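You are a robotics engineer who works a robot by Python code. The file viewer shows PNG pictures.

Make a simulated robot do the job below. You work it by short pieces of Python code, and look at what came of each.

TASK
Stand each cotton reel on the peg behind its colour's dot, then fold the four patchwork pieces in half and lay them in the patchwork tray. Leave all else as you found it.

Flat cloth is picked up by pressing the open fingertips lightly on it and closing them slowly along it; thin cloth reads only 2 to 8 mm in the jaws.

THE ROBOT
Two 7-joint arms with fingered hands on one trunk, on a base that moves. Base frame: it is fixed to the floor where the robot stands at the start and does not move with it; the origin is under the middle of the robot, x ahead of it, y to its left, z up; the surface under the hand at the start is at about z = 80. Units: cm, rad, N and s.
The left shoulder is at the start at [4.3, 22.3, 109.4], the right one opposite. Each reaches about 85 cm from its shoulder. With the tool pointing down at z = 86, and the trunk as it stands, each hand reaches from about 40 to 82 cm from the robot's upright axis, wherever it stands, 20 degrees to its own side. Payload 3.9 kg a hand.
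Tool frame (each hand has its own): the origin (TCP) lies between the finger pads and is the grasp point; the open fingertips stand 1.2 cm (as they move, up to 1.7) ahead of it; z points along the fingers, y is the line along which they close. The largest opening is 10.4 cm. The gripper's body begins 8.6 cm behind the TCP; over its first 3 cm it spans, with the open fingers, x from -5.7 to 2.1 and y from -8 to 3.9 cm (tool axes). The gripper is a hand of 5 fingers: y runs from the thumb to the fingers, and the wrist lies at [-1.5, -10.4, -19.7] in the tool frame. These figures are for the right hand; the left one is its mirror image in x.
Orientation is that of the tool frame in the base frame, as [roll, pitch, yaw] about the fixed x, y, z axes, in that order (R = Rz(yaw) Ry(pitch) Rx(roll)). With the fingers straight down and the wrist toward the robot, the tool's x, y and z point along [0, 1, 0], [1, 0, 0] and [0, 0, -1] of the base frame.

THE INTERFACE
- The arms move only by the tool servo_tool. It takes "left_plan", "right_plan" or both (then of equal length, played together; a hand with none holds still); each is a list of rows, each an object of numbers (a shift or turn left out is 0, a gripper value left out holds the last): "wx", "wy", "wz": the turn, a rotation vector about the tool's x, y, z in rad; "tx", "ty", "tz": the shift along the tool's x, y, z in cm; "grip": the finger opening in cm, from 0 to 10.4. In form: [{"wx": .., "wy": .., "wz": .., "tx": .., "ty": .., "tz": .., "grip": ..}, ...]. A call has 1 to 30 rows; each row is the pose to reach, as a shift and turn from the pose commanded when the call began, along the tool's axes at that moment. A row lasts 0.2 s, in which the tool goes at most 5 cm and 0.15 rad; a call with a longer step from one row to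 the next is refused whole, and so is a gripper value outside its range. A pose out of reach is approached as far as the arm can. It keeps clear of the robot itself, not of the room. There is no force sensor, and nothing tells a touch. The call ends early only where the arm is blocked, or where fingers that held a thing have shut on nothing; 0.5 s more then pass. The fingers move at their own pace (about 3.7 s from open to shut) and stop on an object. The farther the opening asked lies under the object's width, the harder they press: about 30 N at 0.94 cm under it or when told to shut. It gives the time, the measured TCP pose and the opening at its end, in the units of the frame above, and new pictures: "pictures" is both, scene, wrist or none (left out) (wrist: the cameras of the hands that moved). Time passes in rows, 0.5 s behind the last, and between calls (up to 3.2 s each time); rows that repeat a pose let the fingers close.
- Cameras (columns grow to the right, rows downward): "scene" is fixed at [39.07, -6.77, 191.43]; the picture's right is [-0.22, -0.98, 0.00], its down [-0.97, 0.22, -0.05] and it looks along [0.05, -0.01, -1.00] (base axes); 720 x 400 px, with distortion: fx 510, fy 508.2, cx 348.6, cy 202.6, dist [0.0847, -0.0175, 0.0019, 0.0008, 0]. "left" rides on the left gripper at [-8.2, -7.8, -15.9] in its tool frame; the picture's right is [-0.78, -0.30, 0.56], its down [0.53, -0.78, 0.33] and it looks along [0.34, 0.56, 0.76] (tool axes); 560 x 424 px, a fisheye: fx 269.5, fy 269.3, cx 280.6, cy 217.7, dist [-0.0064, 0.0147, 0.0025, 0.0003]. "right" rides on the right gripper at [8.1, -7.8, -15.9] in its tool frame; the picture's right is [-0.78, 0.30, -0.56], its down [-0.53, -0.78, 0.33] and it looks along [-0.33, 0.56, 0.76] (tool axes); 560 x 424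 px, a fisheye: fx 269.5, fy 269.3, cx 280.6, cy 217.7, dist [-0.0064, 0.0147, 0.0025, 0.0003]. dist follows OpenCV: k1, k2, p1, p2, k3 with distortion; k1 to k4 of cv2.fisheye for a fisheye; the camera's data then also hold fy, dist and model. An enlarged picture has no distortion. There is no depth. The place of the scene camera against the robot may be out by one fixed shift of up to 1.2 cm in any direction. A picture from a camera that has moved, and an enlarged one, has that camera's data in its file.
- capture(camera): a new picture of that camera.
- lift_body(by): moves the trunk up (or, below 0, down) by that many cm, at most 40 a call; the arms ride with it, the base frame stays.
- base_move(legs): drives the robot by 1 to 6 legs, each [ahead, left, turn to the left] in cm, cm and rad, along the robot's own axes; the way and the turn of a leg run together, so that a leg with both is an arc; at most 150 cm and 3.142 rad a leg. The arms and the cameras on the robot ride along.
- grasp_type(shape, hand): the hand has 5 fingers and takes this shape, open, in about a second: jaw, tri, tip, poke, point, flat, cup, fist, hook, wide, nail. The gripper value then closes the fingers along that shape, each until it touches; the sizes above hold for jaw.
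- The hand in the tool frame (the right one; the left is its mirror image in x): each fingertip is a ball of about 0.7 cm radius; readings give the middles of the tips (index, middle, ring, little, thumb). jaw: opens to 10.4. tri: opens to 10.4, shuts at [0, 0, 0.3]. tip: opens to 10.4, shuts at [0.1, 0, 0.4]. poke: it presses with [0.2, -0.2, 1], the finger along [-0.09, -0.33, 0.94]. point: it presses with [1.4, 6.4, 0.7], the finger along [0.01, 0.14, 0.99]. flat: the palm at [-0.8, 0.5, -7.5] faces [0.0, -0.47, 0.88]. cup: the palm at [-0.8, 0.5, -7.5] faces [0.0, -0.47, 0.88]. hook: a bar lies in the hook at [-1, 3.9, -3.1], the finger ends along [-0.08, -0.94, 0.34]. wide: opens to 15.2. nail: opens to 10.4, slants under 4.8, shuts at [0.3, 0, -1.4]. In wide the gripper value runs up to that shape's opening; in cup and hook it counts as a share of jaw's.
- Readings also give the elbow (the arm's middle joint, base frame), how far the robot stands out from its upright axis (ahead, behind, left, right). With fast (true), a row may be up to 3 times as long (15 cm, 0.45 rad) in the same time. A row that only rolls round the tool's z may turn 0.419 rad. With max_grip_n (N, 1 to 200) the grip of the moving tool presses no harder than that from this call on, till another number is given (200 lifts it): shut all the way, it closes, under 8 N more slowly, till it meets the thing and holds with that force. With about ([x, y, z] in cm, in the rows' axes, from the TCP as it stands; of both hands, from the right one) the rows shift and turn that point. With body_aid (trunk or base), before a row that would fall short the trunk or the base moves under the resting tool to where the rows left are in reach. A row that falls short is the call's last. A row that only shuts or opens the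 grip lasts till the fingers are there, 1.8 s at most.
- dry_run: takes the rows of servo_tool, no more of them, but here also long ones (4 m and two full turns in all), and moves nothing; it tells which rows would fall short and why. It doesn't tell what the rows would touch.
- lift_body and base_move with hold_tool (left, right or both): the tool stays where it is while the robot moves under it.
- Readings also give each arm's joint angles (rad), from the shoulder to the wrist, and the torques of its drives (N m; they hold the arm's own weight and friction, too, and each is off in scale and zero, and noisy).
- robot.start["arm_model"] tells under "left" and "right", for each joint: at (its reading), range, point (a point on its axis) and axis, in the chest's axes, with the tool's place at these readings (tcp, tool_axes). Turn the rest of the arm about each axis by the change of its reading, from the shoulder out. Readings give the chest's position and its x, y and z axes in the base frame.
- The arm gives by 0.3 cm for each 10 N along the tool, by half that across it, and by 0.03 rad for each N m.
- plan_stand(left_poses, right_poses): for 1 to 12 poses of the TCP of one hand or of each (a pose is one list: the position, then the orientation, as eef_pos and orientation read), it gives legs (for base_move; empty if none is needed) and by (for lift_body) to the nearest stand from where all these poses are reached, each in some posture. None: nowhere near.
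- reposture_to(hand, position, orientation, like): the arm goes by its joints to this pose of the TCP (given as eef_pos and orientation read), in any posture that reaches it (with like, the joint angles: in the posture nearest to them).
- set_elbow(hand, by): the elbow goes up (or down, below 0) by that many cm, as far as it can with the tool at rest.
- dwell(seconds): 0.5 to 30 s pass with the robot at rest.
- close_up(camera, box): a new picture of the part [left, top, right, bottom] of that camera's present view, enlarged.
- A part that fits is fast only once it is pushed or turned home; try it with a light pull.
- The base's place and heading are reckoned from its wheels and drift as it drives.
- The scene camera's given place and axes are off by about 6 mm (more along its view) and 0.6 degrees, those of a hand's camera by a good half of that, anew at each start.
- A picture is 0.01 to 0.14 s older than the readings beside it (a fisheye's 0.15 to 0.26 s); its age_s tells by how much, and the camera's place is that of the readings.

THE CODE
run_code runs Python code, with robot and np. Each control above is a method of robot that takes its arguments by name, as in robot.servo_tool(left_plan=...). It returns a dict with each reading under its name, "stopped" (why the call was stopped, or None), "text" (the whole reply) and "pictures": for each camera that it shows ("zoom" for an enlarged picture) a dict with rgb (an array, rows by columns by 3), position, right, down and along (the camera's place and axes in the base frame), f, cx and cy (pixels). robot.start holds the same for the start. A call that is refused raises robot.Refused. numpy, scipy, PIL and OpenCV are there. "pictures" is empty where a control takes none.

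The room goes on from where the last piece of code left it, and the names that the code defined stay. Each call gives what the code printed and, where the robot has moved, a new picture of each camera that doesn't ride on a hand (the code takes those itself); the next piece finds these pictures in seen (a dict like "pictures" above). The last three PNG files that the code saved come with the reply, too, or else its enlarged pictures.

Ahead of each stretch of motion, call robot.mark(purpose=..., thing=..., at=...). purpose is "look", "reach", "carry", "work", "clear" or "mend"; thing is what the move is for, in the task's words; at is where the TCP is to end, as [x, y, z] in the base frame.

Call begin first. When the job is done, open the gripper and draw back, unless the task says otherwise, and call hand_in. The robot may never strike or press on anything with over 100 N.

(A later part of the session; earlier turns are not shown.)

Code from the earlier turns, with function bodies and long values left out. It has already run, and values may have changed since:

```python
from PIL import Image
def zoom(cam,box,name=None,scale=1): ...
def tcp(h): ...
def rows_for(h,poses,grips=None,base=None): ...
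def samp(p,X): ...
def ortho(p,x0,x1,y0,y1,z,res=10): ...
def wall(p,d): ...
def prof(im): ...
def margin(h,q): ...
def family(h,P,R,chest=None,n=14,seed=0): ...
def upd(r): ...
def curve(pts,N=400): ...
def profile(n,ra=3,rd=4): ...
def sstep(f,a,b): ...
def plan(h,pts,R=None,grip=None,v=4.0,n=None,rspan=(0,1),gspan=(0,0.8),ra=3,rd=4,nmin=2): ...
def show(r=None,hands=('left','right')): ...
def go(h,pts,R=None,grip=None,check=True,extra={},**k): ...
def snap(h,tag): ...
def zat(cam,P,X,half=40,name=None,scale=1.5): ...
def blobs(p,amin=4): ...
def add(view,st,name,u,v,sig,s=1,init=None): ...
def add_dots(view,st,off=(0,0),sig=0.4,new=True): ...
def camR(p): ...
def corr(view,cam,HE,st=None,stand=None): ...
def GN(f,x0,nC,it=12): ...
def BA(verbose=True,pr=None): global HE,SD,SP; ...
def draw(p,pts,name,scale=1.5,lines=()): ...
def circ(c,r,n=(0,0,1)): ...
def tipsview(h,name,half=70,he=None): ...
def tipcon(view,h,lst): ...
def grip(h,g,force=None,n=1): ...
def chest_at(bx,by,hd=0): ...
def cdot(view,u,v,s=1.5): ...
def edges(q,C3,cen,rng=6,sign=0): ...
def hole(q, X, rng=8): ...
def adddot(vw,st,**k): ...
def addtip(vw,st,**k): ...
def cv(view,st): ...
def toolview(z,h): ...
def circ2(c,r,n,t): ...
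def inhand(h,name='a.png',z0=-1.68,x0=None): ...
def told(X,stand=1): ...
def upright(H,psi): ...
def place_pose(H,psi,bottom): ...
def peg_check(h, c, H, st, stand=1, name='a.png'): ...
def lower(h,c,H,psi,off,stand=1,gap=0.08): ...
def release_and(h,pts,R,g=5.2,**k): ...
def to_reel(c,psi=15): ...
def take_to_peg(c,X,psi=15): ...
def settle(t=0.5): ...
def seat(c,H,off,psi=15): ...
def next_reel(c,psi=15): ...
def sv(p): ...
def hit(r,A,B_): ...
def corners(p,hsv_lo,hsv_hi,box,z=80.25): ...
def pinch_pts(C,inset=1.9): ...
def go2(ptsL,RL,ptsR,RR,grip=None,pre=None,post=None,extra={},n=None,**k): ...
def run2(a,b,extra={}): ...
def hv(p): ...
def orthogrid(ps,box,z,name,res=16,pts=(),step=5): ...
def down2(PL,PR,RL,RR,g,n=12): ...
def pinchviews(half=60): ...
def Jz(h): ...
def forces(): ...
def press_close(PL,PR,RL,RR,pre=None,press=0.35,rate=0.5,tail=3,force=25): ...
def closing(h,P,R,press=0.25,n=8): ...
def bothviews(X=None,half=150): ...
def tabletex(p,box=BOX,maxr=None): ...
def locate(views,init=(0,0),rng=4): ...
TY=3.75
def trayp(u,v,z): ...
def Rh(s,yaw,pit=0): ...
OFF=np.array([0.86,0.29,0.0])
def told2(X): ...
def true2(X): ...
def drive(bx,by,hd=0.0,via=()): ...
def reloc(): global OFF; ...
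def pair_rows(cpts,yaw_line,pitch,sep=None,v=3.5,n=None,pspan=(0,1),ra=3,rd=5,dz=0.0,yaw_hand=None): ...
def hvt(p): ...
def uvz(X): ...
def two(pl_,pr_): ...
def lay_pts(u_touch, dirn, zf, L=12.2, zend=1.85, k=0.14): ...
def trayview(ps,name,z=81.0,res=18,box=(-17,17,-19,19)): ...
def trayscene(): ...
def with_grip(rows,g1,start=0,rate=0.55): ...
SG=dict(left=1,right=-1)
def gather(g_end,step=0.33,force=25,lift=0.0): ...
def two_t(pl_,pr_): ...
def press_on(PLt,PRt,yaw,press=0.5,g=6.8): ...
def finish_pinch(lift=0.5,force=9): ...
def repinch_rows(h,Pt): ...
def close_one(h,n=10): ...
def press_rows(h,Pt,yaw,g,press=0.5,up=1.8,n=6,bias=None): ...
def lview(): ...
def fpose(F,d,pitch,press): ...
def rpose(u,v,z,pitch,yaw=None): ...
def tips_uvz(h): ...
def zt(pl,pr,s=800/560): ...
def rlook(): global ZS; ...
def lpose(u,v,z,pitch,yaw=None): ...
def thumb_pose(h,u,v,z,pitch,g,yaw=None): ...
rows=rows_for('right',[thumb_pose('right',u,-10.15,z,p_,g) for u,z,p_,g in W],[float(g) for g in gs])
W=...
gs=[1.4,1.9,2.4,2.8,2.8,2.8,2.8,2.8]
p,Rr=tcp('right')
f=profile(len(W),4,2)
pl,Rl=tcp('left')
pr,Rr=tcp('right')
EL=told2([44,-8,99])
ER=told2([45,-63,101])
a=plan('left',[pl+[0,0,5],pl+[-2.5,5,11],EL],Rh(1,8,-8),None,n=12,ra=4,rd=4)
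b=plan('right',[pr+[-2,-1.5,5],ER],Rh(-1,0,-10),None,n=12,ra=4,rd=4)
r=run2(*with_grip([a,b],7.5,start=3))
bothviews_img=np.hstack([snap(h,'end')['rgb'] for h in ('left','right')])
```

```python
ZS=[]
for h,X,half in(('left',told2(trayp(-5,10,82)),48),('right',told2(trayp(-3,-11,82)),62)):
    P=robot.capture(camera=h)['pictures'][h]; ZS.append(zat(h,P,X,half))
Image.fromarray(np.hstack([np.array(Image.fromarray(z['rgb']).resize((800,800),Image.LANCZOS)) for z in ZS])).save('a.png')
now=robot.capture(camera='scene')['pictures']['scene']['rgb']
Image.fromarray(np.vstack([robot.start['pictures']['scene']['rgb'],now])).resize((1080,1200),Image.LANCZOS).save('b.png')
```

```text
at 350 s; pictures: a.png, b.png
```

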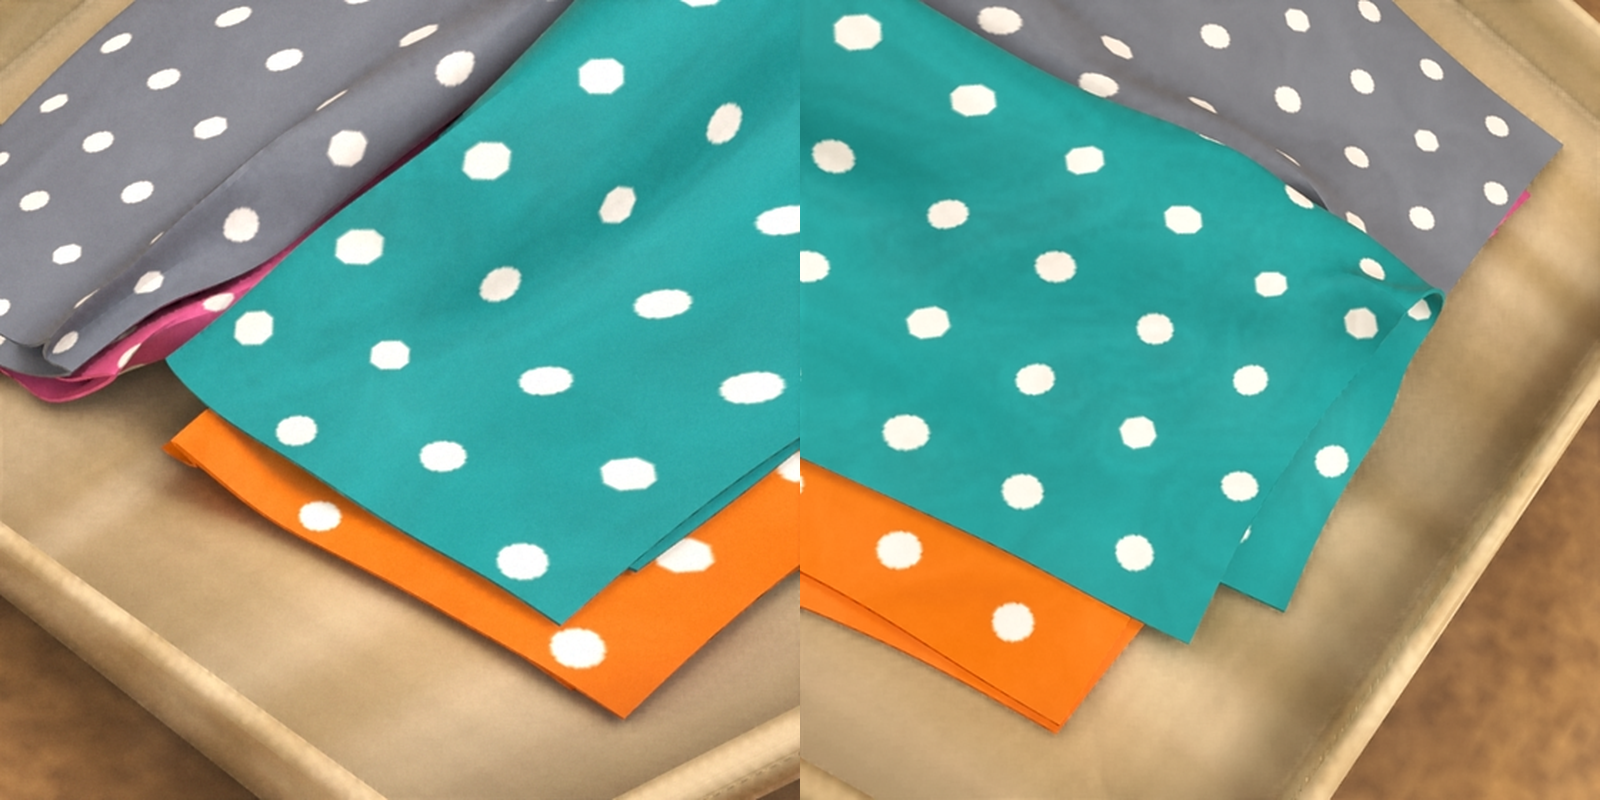

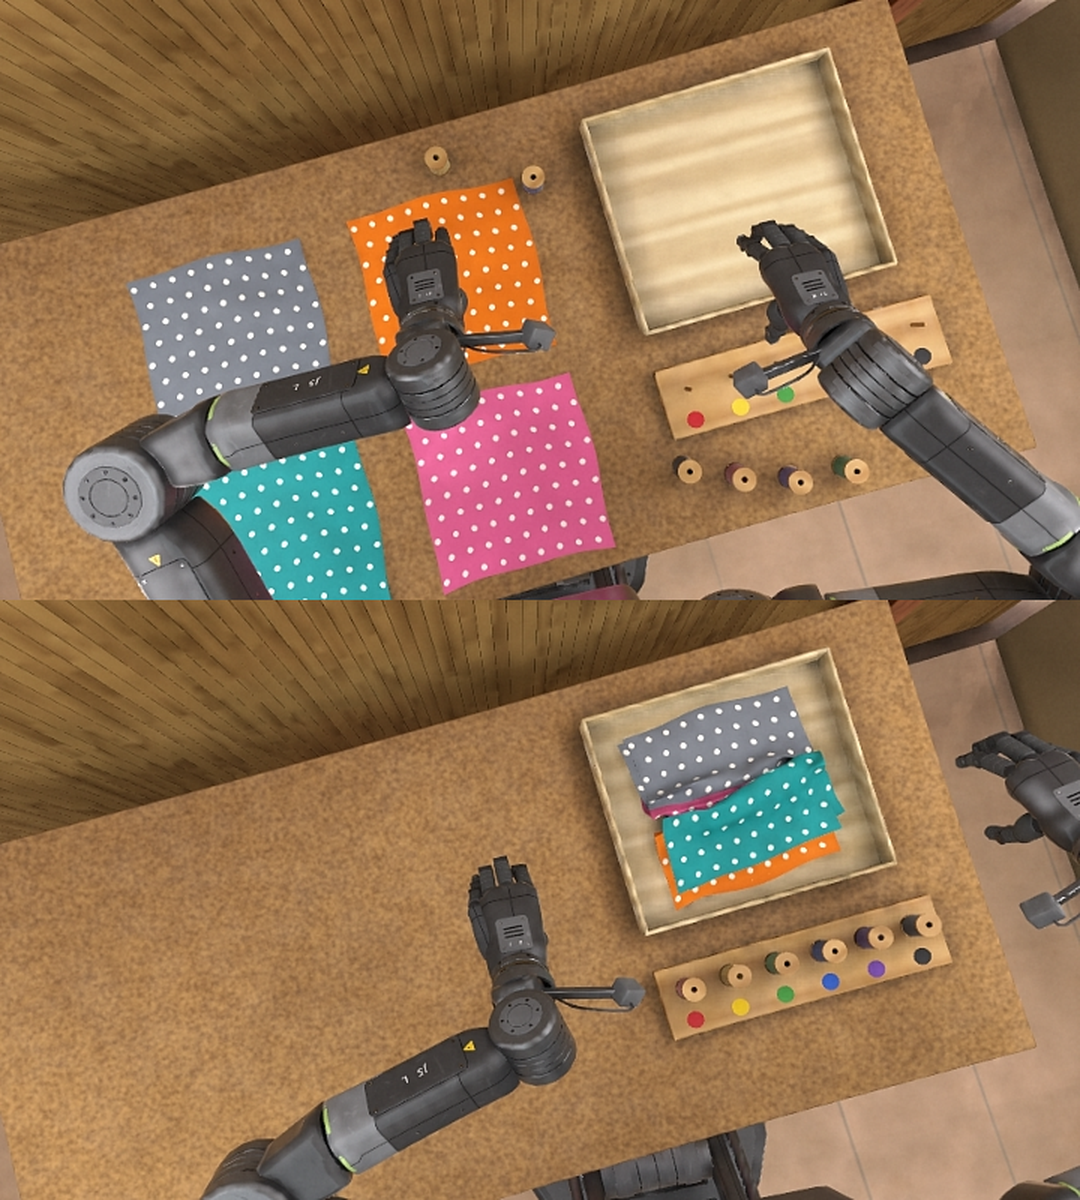

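Request:
hand_in()

```text
Handed in.
```

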